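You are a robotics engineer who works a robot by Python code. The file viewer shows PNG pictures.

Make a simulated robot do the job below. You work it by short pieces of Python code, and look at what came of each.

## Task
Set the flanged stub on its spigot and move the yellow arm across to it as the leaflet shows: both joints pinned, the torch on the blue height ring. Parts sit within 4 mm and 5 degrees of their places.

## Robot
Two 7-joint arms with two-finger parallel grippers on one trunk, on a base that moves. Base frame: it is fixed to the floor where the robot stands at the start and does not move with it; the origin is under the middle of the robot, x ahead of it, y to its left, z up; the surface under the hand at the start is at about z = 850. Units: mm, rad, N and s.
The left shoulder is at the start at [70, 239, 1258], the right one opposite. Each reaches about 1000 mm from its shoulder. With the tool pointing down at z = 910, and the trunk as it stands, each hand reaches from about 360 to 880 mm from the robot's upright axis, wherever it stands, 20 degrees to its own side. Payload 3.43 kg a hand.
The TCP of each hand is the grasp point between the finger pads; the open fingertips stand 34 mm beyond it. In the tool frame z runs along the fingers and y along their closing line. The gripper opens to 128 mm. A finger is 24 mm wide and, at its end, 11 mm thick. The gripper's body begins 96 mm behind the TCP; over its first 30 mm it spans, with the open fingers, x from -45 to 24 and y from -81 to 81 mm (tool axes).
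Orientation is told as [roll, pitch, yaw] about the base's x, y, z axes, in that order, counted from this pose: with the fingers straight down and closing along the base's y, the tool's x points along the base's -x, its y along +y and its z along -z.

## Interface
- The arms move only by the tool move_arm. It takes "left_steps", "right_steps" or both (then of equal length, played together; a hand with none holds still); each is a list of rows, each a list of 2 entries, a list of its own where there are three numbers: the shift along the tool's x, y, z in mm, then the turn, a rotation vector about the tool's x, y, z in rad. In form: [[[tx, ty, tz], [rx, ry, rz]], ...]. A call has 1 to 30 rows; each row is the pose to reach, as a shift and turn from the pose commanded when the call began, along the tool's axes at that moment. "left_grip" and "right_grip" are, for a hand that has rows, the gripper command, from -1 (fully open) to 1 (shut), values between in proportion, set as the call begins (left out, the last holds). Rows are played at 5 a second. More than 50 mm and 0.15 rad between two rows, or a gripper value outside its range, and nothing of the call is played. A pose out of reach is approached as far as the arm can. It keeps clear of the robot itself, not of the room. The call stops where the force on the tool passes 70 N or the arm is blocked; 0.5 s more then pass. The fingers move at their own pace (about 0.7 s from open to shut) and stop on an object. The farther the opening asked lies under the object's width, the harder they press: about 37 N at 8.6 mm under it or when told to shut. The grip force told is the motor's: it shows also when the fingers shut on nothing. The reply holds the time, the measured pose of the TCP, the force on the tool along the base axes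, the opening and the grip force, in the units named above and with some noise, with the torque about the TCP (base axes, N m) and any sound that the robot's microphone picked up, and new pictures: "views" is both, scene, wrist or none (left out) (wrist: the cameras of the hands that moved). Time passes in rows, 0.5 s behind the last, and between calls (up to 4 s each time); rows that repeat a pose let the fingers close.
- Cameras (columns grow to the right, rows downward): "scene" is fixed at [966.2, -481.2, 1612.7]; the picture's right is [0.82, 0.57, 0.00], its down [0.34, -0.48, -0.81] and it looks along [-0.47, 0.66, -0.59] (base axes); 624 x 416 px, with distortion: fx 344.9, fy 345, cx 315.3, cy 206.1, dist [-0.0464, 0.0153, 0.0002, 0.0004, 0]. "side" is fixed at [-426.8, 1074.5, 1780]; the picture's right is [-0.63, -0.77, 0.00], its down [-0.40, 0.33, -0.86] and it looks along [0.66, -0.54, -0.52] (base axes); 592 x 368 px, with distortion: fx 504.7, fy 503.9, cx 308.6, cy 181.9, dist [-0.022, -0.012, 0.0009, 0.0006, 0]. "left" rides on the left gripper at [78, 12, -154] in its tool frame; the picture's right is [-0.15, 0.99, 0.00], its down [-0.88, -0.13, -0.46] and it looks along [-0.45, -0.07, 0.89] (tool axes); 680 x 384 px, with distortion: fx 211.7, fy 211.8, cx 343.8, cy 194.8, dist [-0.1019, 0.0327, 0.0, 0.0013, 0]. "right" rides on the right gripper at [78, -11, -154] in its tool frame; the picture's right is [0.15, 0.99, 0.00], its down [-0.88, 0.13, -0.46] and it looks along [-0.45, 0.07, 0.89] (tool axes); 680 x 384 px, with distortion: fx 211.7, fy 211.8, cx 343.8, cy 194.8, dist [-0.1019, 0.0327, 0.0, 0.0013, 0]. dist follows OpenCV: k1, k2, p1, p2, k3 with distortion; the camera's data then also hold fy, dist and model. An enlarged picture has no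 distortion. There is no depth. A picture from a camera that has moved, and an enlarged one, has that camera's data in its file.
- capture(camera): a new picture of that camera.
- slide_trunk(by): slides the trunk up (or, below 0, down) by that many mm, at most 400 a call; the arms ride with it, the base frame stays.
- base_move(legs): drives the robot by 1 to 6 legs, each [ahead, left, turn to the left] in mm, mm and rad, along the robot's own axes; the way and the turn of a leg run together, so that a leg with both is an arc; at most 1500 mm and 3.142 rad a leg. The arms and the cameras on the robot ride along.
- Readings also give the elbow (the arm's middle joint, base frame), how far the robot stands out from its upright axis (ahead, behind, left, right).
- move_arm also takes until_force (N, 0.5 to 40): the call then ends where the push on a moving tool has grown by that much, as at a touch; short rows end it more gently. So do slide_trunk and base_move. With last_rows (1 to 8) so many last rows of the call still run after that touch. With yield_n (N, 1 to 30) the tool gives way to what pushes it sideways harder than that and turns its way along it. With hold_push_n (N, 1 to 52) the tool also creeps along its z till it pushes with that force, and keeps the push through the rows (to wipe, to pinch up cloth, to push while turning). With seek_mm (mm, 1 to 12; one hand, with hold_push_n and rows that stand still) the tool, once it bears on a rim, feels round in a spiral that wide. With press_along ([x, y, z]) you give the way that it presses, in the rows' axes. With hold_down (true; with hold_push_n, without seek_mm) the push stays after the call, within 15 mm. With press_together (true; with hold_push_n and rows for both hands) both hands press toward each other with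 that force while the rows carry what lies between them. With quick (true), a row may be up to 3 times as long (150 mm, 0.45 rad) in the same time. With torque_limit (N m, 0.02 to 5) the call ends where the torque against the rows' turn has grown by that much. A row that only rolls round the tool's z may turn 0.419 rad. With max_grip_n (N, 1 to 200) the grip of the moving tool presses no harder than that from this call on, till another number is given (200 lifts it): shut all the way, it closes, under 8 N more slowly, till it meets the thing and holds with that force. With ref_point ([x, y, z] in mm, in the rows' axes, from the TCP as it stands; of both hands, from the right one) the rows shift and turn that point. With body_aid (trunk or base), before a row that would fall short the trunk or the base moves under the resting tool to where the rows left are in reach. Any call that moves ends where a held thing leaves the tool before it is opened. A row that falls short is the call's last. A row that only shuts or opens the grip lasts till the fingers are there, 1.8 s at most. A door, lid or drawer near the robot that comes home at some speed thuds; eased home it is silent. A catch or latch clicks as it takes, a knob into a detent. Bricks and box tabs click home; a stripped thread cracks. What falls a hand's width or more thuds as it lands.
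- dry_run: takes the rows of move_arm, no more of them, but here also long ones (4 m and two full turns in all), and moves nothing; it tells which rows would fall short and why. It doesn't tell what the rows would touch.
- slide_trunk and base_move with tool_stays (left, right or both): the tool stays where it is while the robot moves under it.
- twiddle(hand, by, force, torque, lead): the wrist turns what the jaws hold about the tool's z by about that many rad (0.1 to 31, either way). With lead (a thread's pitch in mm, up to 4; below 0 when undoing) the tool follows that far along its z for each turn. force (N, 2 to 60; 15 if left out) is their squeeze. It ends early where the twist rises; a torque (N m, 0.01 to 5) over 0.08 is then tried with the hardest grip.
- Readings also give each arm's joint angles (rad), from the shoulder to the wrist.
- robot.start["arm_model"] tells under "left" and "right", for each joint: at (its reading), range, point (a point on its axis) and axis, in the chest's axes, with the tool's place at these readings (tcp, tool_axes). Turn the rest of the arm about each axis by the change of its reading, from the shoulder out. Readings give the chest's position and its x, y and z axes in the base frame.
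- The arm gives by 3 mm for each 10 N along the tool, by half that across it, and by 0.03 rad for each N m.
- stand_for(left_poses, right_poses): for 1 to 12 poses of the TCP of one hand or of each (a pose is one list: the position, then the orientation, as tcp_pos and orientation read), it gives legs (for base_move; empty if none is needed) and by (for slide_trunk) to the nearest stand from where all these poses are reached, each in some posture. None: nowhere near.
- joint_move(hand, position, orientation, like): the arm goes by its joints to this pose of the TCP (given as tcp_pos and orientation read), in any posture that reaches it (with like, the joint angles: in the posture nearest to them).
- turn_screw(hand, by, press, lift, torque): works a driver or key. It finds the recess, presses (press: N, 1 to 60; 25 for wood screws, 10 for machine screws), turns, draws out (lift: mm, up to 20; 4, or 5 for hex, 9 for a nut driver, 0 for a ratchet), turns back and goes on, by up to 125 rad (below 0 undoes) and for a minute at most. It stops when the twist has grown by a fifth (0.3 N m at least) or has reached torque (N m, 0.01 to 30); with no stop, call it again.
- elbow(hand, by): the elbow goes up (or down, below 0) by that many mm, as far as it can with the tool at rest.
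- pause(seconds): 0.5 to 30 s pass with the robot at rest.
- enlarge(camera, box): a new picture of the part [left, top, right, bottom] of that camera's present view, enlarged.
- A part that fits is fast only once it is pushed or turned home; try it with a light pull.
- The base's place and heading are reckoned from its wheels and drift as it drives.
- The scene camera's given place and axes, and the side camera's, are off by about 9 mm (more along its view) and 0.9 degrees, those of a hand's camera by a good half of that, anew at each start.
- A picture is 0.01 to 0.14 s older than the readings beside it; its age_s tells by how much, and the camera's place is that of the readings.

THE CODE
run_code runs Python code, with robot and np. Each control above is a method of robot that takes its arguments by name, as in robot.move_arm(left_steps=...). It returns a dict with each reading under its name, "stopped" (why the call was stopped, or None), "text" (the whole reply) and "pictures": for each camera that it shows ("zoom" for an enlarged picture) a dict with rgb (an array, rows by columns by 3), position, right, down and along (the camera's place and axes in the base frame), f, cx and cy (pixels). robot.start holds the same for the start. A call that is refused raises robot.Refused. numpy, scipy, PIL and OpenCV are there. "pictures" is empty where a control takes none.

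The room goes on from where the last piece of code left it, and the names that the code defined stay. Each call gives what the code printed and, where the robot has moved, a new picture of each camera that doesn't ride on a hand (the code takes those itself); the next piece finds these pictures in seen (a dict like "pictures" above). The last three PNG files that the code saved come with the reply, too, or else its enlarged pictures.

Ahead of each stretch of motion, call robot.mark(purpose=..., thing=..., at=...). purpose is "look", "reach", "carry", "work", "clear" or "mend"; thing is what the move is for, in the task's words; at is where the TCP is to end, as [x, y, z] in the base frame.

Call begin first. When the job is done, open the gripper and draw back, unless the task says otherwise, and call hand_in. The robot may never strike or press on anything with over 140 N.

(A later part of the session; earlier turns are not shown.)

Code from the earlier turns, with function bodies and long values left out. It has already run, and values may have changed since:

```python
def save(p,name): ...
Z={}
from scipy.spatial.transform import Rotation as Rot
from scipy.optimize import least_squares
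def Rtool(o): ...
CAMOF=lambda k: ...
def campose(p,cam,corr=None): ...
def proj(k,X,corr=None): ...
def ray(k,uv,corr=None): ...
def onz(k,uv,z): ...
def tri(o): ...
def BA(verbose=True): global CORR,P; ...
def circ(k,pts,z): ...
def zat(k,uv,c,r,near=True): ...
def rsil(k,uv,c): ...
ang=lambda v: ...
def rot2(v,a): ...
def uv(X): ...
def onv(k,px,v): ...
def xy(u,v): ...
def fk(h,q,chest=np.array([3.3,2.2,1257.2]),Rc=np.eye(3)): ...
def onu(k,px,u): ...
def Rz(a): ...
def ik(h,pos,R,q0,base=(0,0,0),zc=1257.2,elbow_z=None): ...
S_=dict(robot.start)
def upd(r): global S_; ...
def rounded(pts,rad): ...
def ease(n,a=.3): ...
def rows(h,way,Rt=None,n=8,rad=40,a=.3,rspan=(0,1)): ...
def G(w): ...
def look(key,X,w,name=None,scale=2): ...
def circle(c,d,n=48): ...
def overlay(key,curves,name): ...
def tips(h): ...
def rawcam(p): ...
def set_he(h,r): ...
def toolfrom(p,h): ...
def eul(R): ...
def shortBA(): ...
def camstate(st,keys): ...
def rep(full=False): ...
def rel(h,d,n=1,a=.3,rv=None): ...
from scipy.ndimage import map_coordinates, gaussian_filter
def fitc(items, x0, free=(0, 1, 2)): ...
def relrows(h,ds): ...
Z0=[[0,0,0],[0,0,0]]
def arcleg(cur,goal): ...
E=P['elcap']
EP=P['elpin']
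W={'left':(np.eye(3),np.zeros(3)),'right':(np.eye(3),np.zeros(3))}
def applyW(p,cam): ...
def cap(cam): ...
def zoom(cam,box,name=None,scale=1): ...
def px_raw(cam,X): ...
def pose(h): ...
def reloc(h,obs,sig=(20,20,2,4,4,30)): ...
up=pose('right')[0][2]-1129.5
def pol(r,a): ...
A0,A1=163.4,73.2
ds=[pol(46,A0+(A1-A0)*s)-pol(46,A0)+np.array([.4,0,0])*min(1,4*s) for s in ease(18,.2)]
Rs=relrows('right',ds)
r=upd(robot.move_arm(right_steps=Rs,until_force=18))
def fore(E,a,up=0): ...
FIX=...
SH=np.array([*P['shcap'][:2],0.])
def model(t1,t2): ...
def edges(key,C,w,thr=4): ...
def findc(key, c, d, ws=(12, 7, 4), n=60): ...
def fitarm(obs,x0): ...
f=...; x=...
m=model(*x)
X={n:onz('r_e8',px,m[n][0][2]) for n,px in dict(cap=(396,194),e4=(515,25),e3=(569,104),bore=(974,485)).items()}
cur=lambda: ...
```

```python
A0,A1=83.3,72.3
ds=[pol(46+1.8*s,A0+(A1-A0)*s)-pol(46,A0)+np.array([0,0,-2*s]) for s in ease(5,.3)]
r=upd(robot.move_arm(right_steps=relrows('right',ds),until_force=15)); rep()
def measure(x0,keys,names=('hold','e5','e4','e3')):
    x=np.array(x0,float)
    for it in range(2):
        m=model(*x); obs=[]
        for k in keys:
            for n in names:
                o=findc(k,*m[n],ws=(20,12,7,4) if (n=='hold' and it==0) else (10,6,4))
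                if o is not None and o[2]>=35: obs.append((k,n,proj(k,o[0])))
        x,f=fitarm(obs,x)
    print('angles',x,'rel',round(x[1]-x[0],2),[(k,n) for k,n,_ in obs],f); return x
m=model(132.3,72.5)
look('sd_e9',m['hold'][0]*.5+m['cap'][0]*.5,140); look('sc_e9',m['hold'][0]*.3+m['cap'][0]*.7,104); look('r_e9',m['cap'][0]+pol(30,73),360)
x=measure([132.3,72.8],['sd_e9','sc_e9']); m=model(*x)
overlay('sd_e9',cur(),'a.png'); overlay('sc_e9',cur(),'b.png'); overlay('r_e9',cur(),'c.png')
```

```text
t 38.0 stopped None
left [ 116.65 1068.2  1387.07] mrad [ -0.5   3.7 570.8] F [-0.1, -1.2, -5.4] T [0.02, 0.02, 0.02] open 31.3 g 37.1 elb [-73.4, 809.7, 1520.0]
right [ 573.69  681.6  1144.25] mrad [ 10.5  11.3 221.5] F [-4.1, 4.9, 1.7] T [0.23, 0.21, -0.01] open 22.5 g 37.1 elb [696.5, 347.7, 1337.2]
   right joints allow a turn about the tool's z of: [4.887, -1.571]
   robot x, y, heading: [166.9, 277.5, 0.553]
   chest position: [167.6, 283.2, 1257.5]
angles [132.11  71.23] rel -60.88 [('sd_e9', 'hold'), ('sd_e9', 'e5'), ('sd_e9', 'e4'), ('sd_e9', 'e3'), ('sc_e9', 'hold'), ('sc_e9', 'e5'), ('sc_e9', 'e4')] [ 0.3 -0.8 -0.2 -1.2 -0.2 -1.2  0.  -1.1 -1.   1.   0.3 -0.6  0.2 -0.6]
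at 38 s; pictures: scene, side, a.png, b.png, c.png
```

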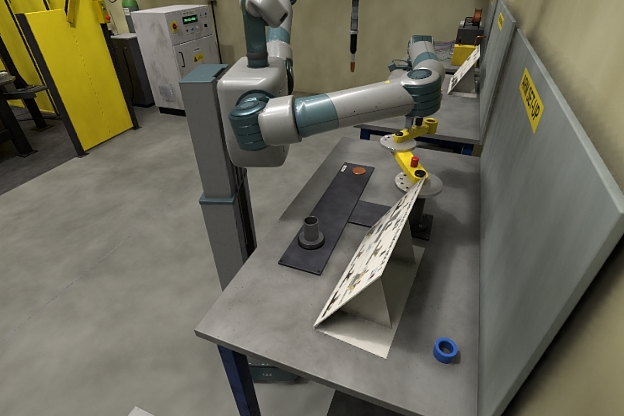

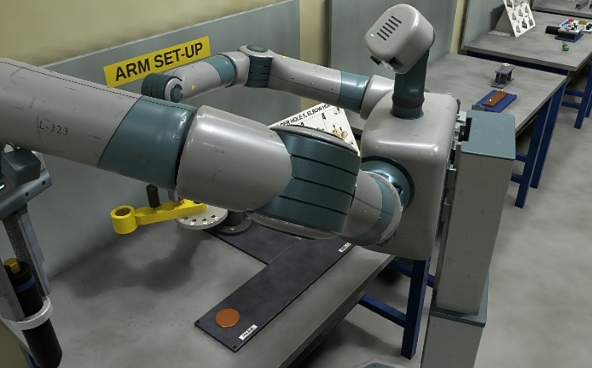

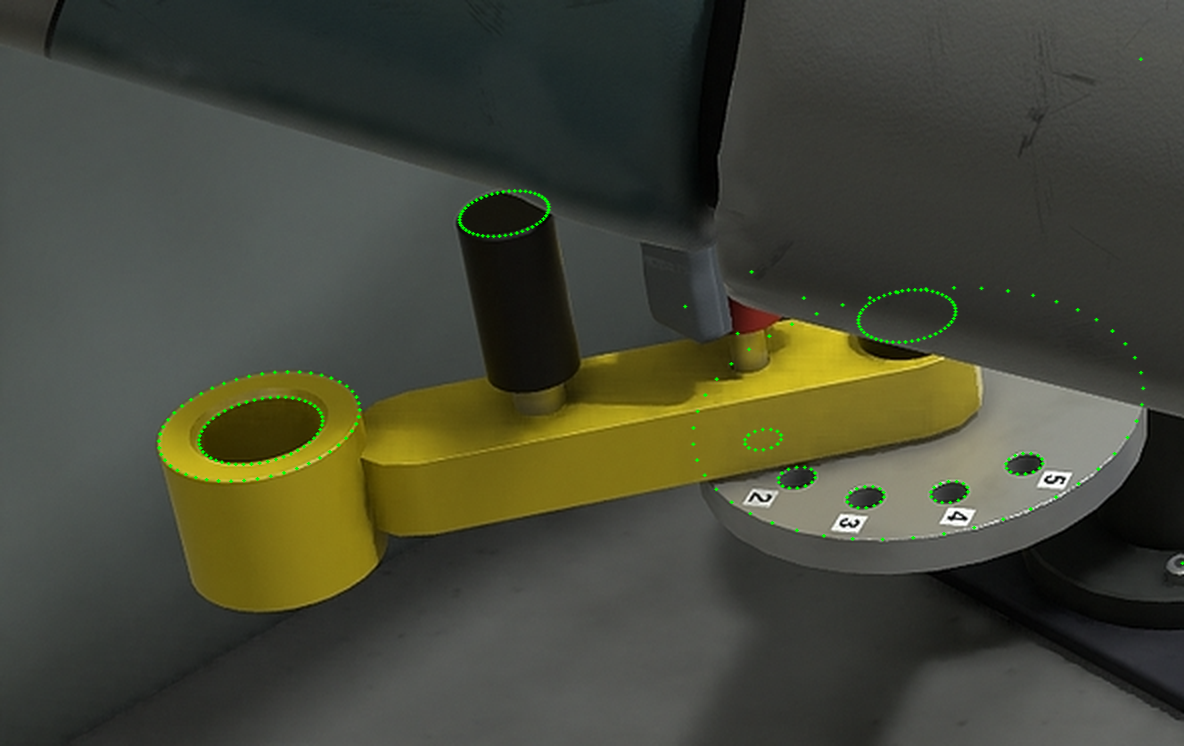

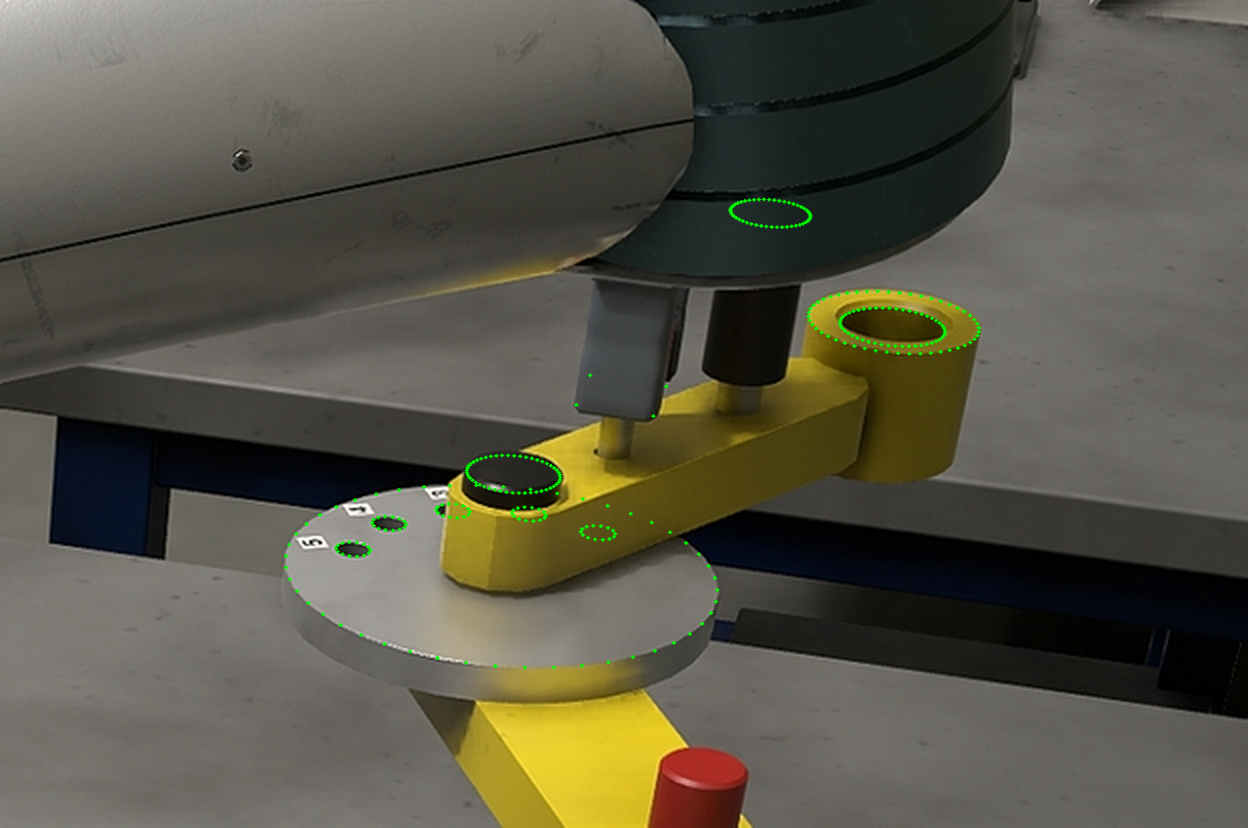

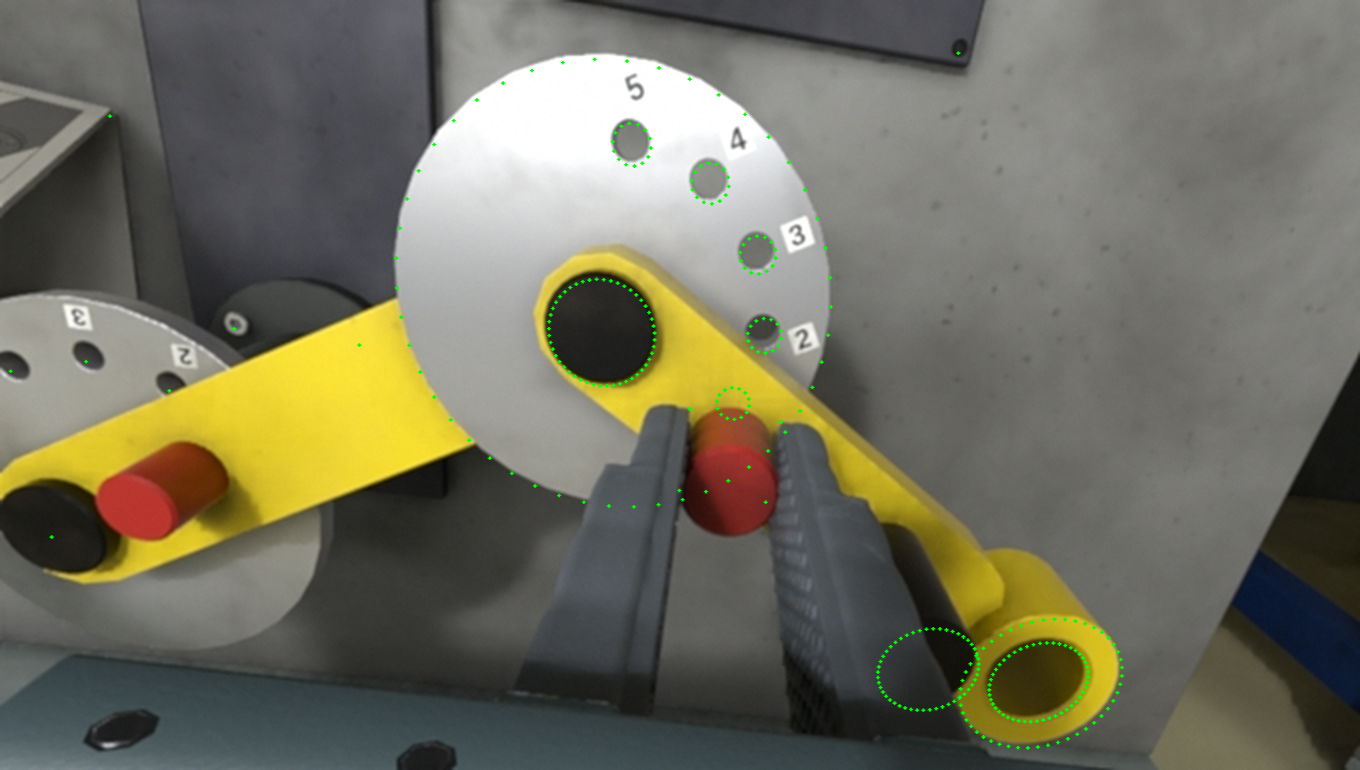

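```python
robot.mark(purpose='work',thing='elbow pin into hole 1',at=[572,683.5,1128.5])
ds=[[-1.4,1.0,-.5],[-2.3,1.6,-1.5]]+[[-2.3,1.6,-z] for z in(3.5,6,8.5,11,13.5,16,18,19)]
r=upd(robot.move_arm(right_steps=relrows('right',ds),until_force=12)); rep()
look('sd_e9',m['hold'][0]*.5+m['cap'][0]*.5,140); look('sc_e9',m['hold'][0]*.3+m['cap'][0]*.7,104)
x=measure(x,['sd_e9','sc_e9']); m=model(*x)
overlay('sd_e9',[],'a.png'); overlay('sc_e9',[],'b.png'); look('l_e9',m['e1'][0]+[0,0,30],113,'c.png');
```

```text
t 40.2 stopped None
left [ 116.19 1067.98 1387.02] mrad [  2.1   2.7 570.5] F [0.3, -0.2, -5.5] T [-0.06, 0.01, 0.0] open 31.3 g 37.2 elb [-80.3, 807.4, 1519.1]
right [ 572.08  681.67 1127.65] mrad [  5.9   5.4 221.5] F [-2.1, 2.4, 5.7] T [0.01, 0.12, 0.01] open 22.5 g 37.3 elb [697.6, 351.3, 1331.2]
   right joints allow a turn about the tool's z of: [4.887, -1.571]
   robot x, y, heading: [166.9, 277.6, 0.553]
   chest position: [167.7, 282.7, 1257.6]
angles [132.09  70.96] rel -61.14 [('sd_e9', 'hold'), ('sd_e9', 'e5'), ('sd_e9', 'e4'), ('sd_e9', 'e3'), ('sc_e9', 'hold'), ('sc_e9', 'e5'), ('sc_e9', 'e4')] [ 0.5 -0.5 -0.1 -1.2 -0.2 -1.2 -0.1 -1.2 -0.8  1.2  0.2 -0.6  0.2 -0.6]
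at 40 s; pictures: scene, side, a.png, b.png, c.png
```

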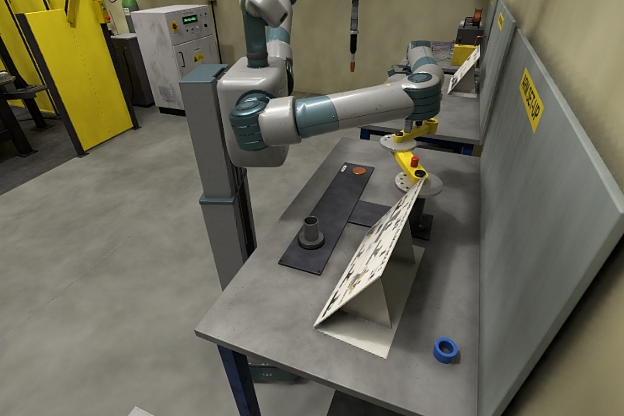

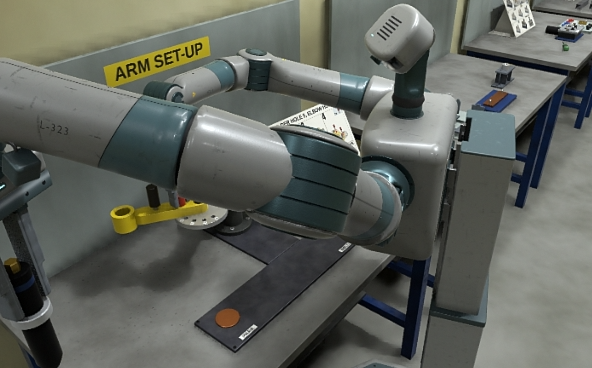

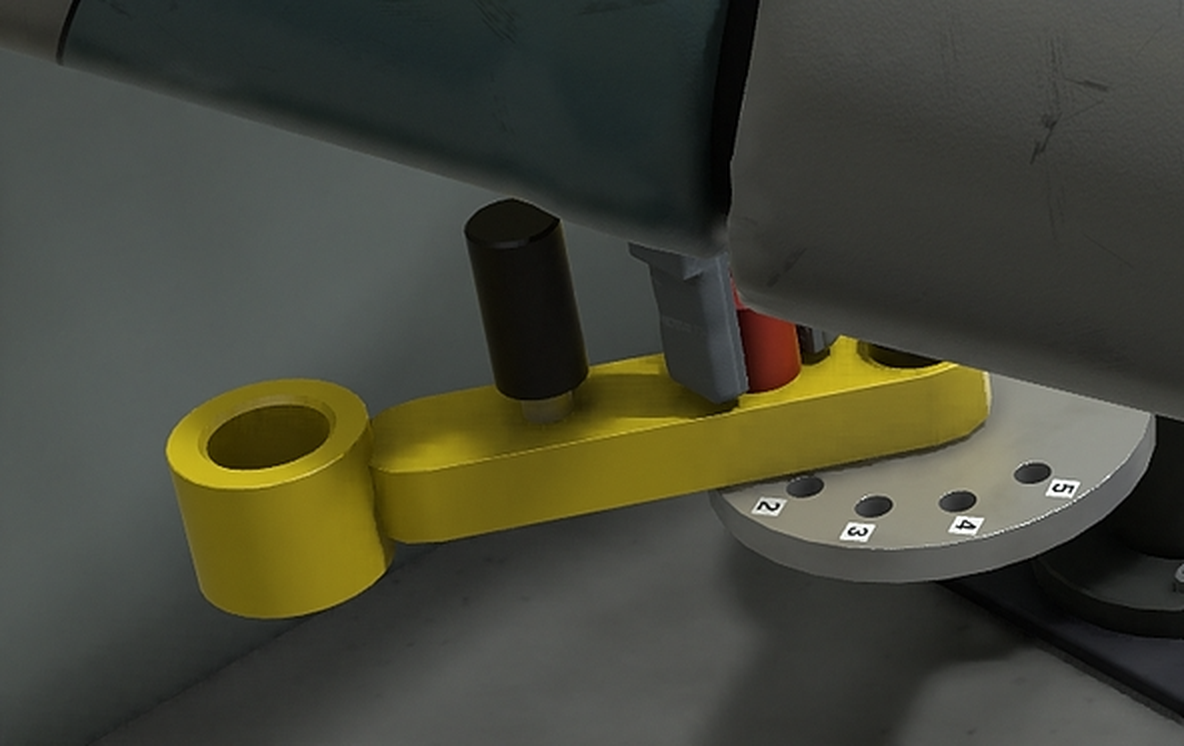

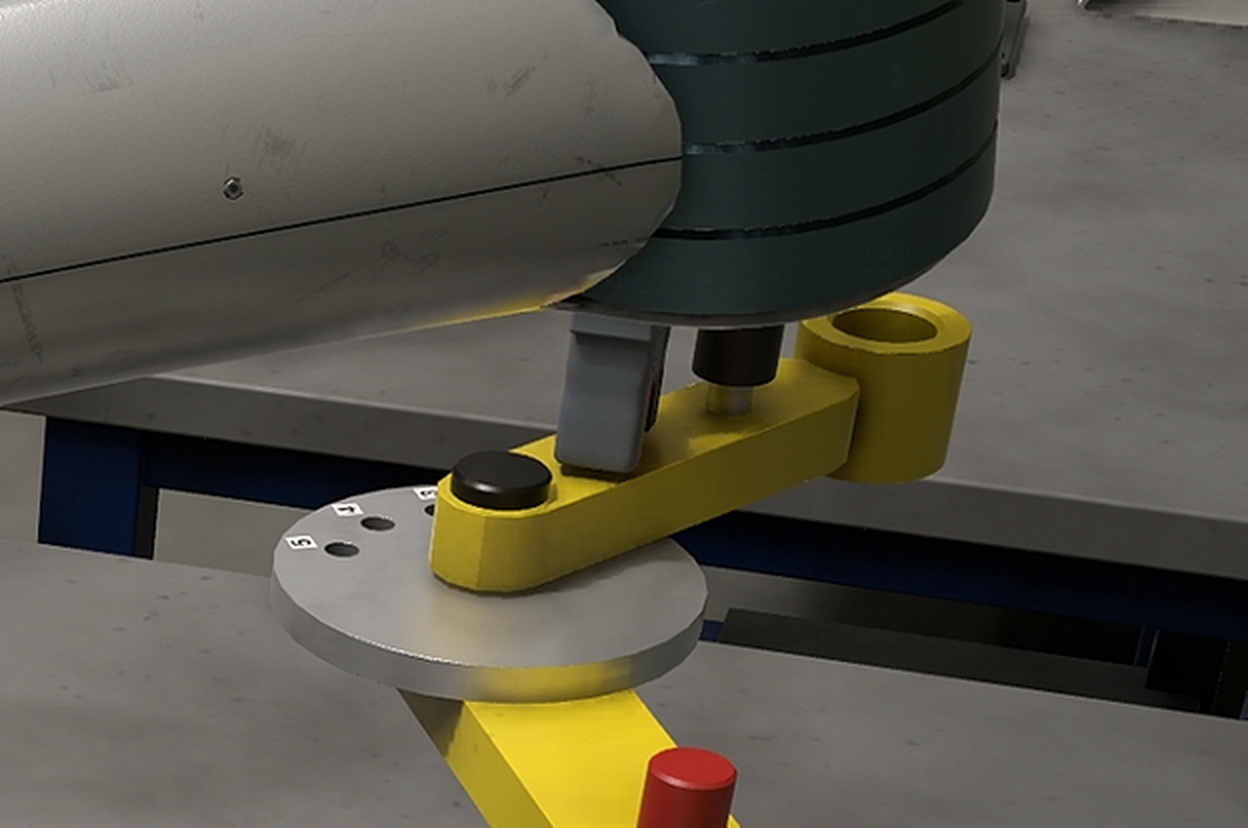

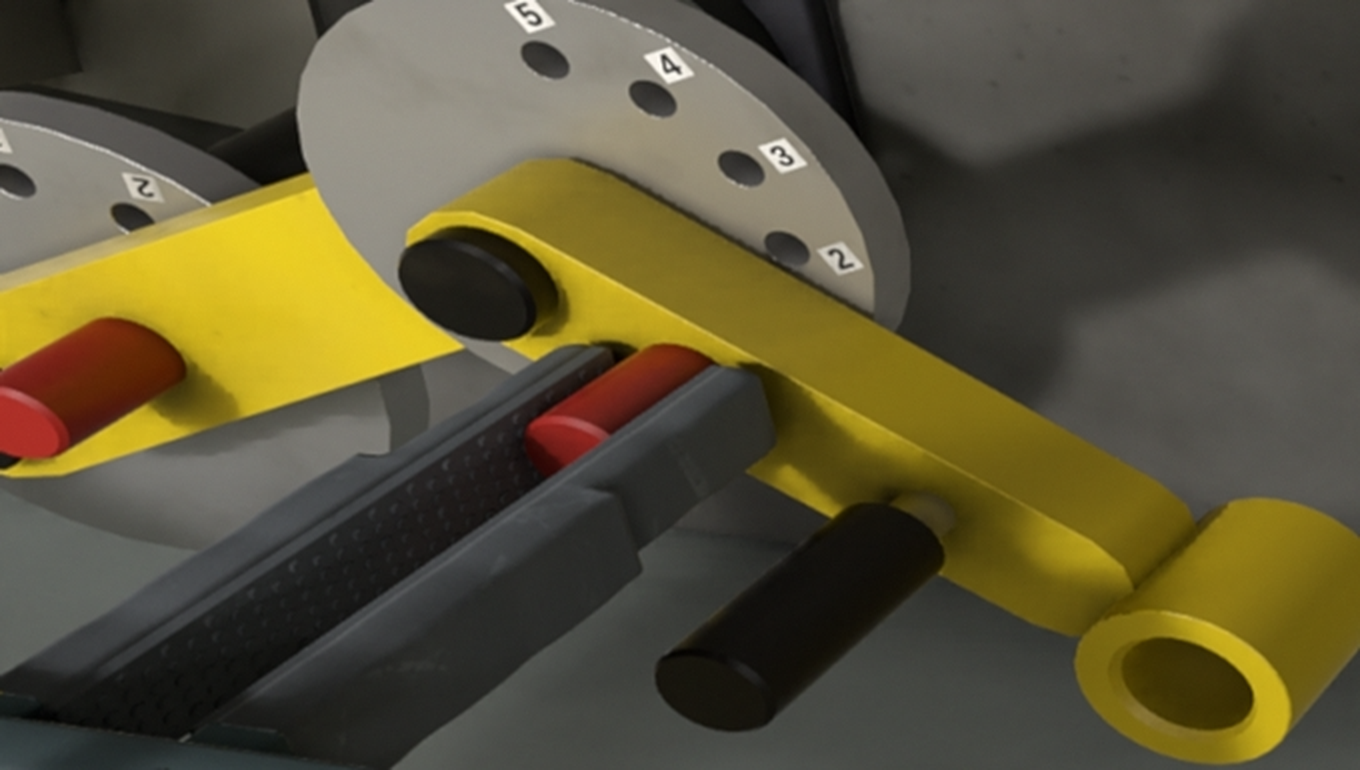

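```python
SP=SH+pol(55,132.4)+[0,0,P['shpin'][2]]
robot.mark(purpose='reach',thing='shoulder pin',at=[float(SP[0]),float(SP[1]),1090.5])
p,R=pose('right')
Rs=[Z0]+rows('right',[p+[0,0,62],[SP[0],SP[1],1165],[SP[0],SP[1],1092]],Rtool([0.002,0.003,.22]),n=11,rad=[32,45])
print(robot.dry_run(right_steps=Rs)['text'])
r=upd(robot.move_arm(right_steps=Rs,right_grip=G(46))); rep()
cur=lambda:[circle(c,d,48 if d>20 else 14) for c,d in m.values()]+[tips('right'),circle(SP,24)]+[P[n] for n in FIX]
look('r_h1',SP-[20,0,0],240); overlay('r_h1',cur(),'a.png')
look('sc_h1',SP,104); overlay('sc_h1',cur(),'b.png')
look('r_h2',P['Kf']*.3+P['Wf']*.7+[60,0,0],300); overlay('r_h2',cur(),'c.png')
```

```text
every row is in reach
t 44.1 stopped None
left [ 117.36 1068.52 1386.79] mrad [  1.7   4.3 571.7] F [-0.4, -0.7, -5.4] T [0.0, 0.05, -0.01] open 31.3 g 36.7 elb [-76.1, 810.7, 1514.5]
right [ 671.69  517.25 1090.58] mrad [ -3.3  -1.2 223.4] F [0.5, 0.1, 0.1] T [0.02, 0.0, -0.02] open 45.2 g 0.1 elb [775.0, 178.6, 1294.1]
   right joints allow a turn about the tool's z of: [4.363, -1.571]
   robot x, y, heading: [166.9, 277.6, 0.553]
   chest position: [170.2, 280.7, 1258.1]
at 44 s; pictures: scene, side, a.png, b.png, c.png
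```

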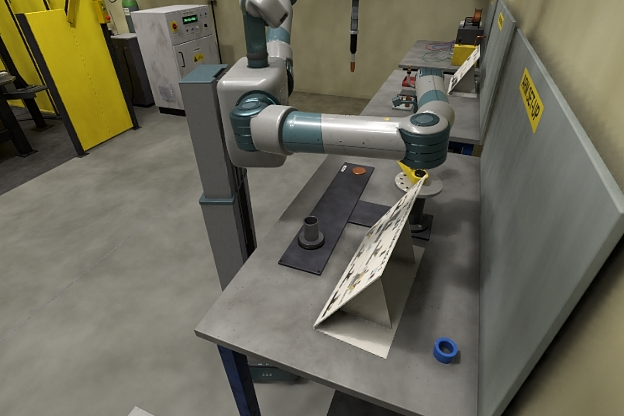

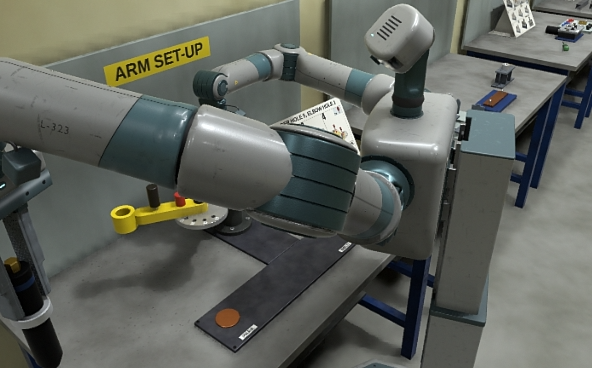

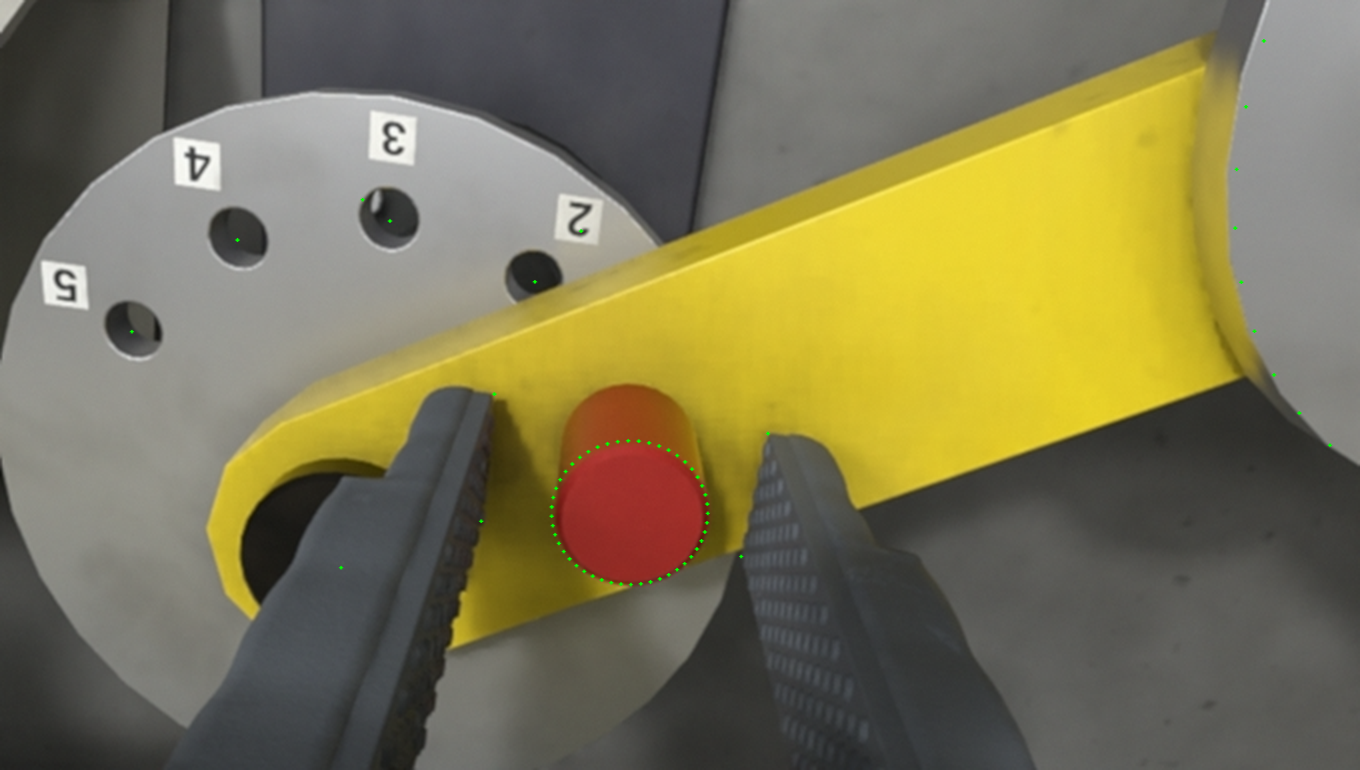

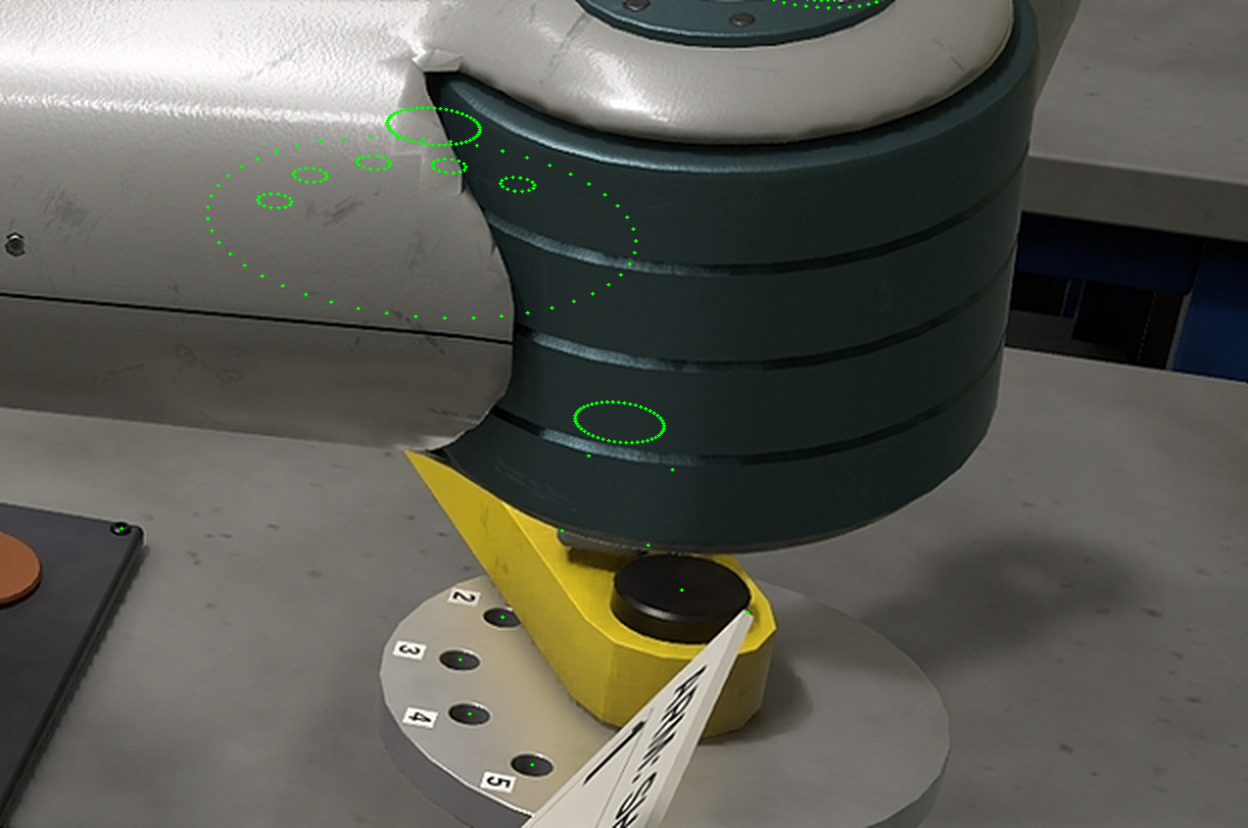

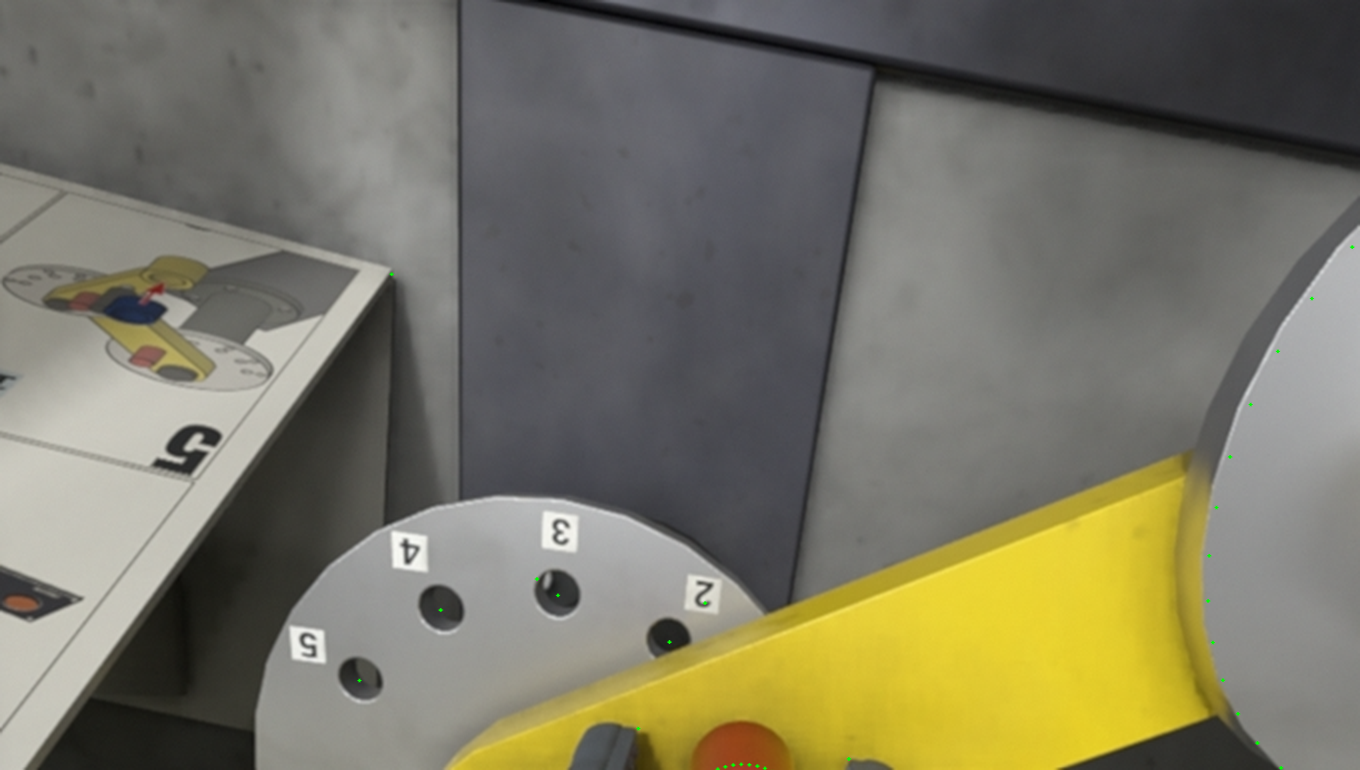

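```python
def truebase(h='right'):
    b=S_['robot x, y, heading']; A,t=W[h]; p=A@np.array([b[0],b[1],1200])+t; return np.array([p[0],p[1],b[2]+Rot.from_matrix(A).as_rotvec()[2]])
B=truebase(); print(B)
def torob(X): return Rz(-B[2])@(np.asarray(X)-[B[0],B[1],0])
print('shoulder axis',torob(SH))
sweep=np.array([SH+pol(374,a)+[0,0,z] for a in np.arange(100,228,2) for z in(1055,1101)])
look('sc_c',[330,290,1100],200); overlay('sc_c',[sweep],'a.png')
look('sd_c',[330,290,1100],200); overlay('sd_c',[sweep],'b.png')
Z['r_c']=zoom('right',[140,0,540,226]); overlay('r_c',[sweep],'c.png')
for y in(-100,-150):
    t,d=ray('sd_under',(721,85)); print(t+d*(y-t[1])/d[1])
for y in(100,150):
    t,d=ray('sd_under',(721,85)); print(t+d*(y-t[1])/d[1]); t,d=ray('sc_full',(397,300)); print(t+d*(y-t[1])/d[1])
```

```text
[166.12 282.88   0.57]
shoulder axis [ 558.57 -127.9     0.  ]
[ 235.45 -100.    927.68]
[ 263.3  -150.    891.68]
[ 124.07  100.   1071.67]
[ 158.08  100.   1146.92]
[  96.22  150.   1107.67]
[  88.45  150.   1107.41]
at 44 s; pictures: a.png, b.png, c.png
```

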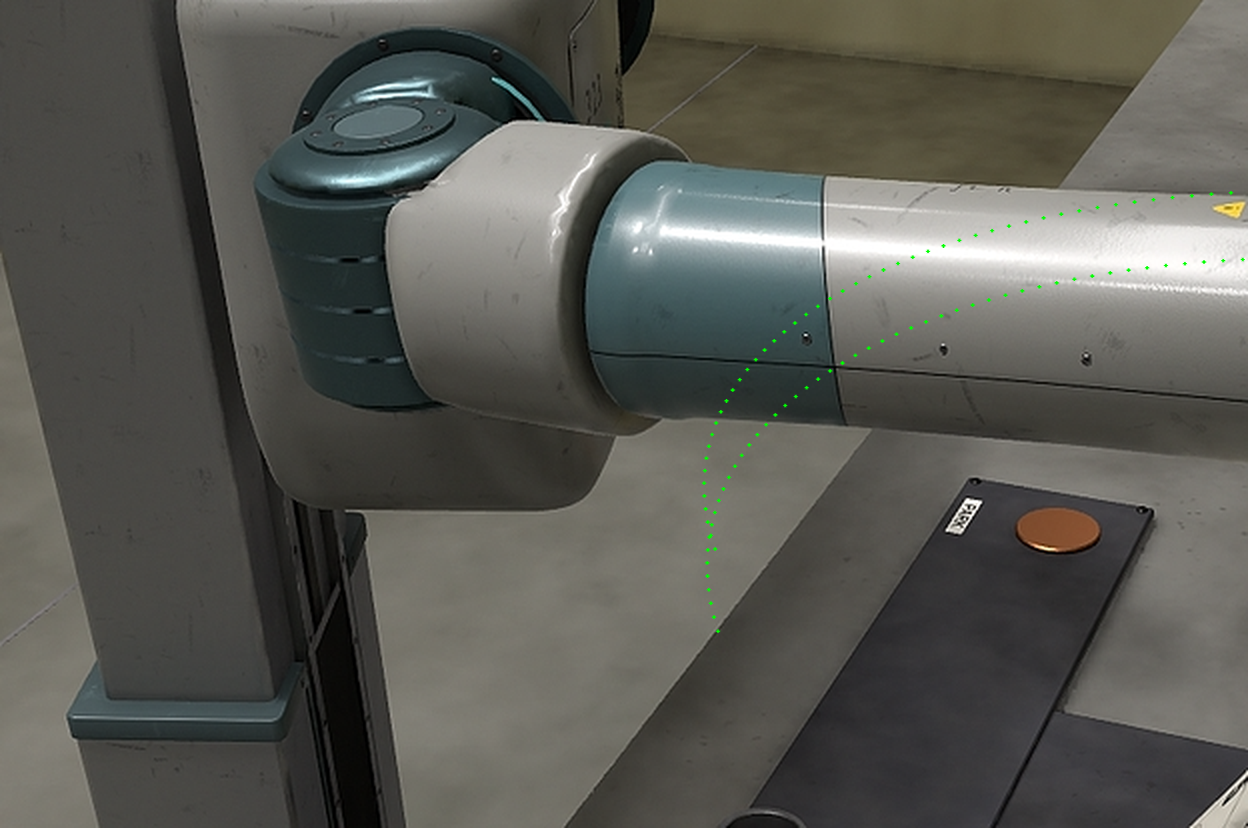

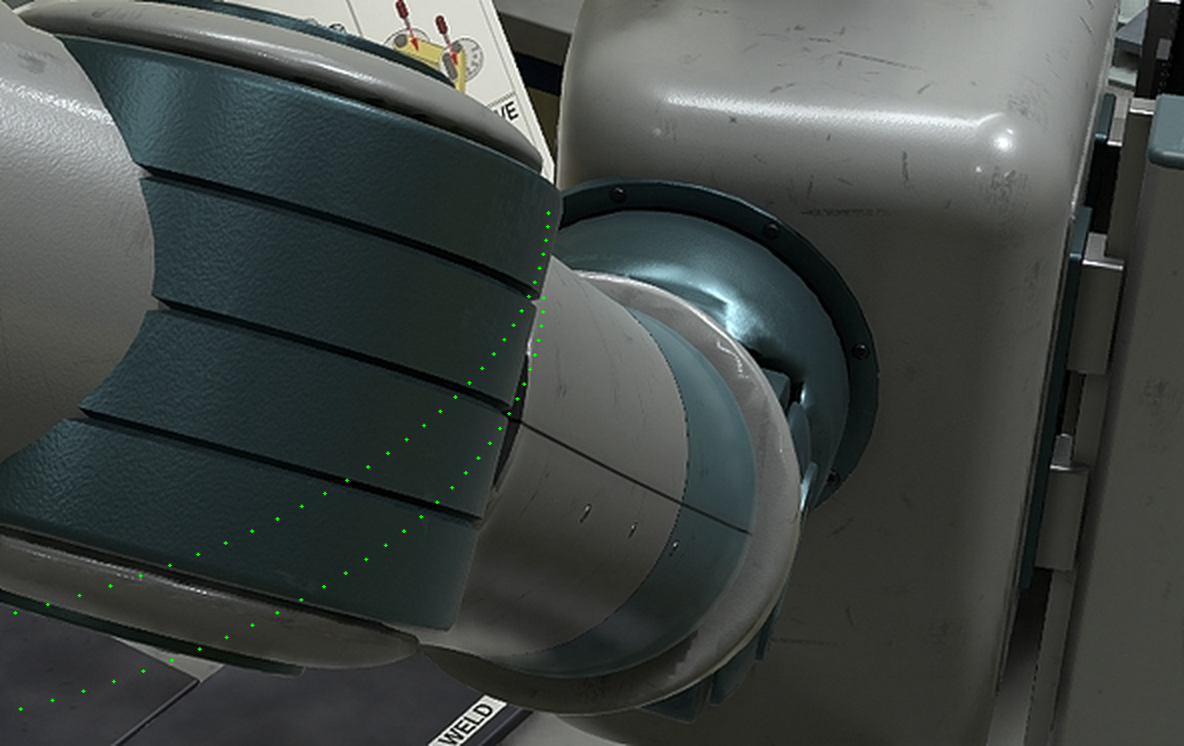

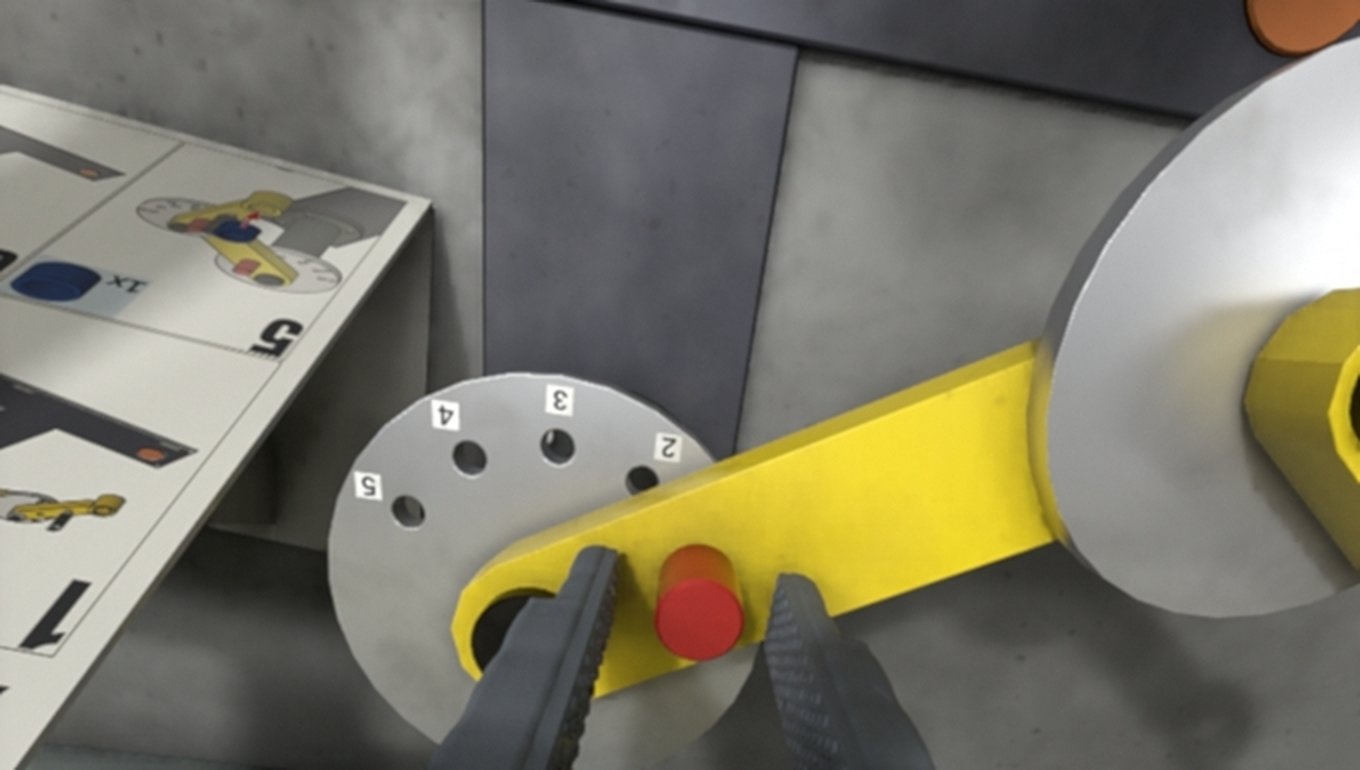

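```python
r=upd(robot.move_arm(right_steps=[Z0],right_grip=1)); rep()
assert 19<r['right_opening']<26
z_seat=pose('right')[0][2]
robot.mark(purpose='work',thing='shoulder pin',at=[671,517,1107])
r=upd(robot.move_arm(right_steps=rel('right',[-.5,0,18],n=5),until_force=25)); rep()
up=pose('right')[0][2]-z_seat; print('up',up)
assert r['stopped'] is None and up>14.5
A0,A1=132.4,254.4
robot.mark(purpose='work',thing='yellow arm (shoulder to hole 5)',at=[693,423.7,1106])
ds=[pol(55,A0+(A1-A0)*s)-pol(55,A0) for s in ease(28,.15)]
Rs=relrows('right',ds); t_=robot.dry_run(right_steps=Rs)['text']; print(t_); assert 'every row' in t_
r=upd(robot.move_arm(right_steps=Rs,until_force=24)); rep()
m=model(250,189)
look('sc_h3',[560,260,1080],160); overlay('sc_h3',cur(),'a.png')
look('r_h3',[620,330,1070],400); overlay('r_h3',cur(),'b.png')
look('l_h3',[600,300,1070],150,'c.png');
```

```text
t 44.9 stopped None
left [ 117.18 1068.68 1386.7 ] mrad [  1.5   4.2 571.7] F [0.1, 0.0, -5.7] T [-0.02, -0.02, 0.01] open 31.3 g 36.6 elb [-76.1, 810.7, 1514.5]
right [ 670.97  517.82 1089.99] mrad [ -6.7   2.  220.7] F [-0.6, -1.1, -0.6] T [-0.09, 0.02, 0.03] open 22.8 g 37.5 elb [771.5, 180.1, 1299.1]
   left_mean force: [0.32, -0.02, -5.23]
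   right_mean force: [0.07, -0.44, 0.16]
   right joints allow a turn about the tool's z of: [4.363, -1.571]
   robot x, y, heading: [166.9, 277.5, 0.553]
   chest position: [170.0, 280.8, 1258.1]
t 46.3 stopped None
left [ 117.09 1067.16 1386.33] mrad [  0.4   5.3 570.5] F [-0.2, -0.3, -5.8] T [0.02, -0.04, 0.01] open 31.3 g 37.2 elb [-77.7, 811.8, 1520.0]
right [ 669.99  517.25 1107.31] mrad [ -3.7  -7.9 221.6] F [3.4, 2.3, -1.8] T [0.12, -0.27, -0.05] open 22.8 g 37.0 elb [769.6, 181.3, 1305.0]
   right joints allow a turn about the tool's z of: [4.363, -1.571]
   robot x, y, heading: [166.9, 277.6, 0.553]
   chest position: [168.6, 282.0, 1258.0]
up 17.31613051641466
every row is in reach
t 52.2 stopped None
left [ 116.56 1067.87 1385.71] mrad [  0.2   3.  571.3] F [0.1, -0.8, -5.8] T [0.04, -0.03, 0.02] open 31.3 g 37.1 elb [-74.5, 809.3, 1516.7]
right [ 689.6   424.63 1107.98] mrad [  7.    2.8 221.4] F [-3.2, 4.7, -0.4] T [0.26, 0.19, 0.0] open 22.8 g 37.0 elb [773.9, 79.0, 1299.0]
   right joints allow a turn about the tool's z of: [4.538, -1.571]
   robot x, y, heading: [166.9, 277.5, 0.553]
   chest position: [166.8, 279.7, 1258.4]
at 52 s; pictures: scene, side, a.png, b.png, c.png
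```

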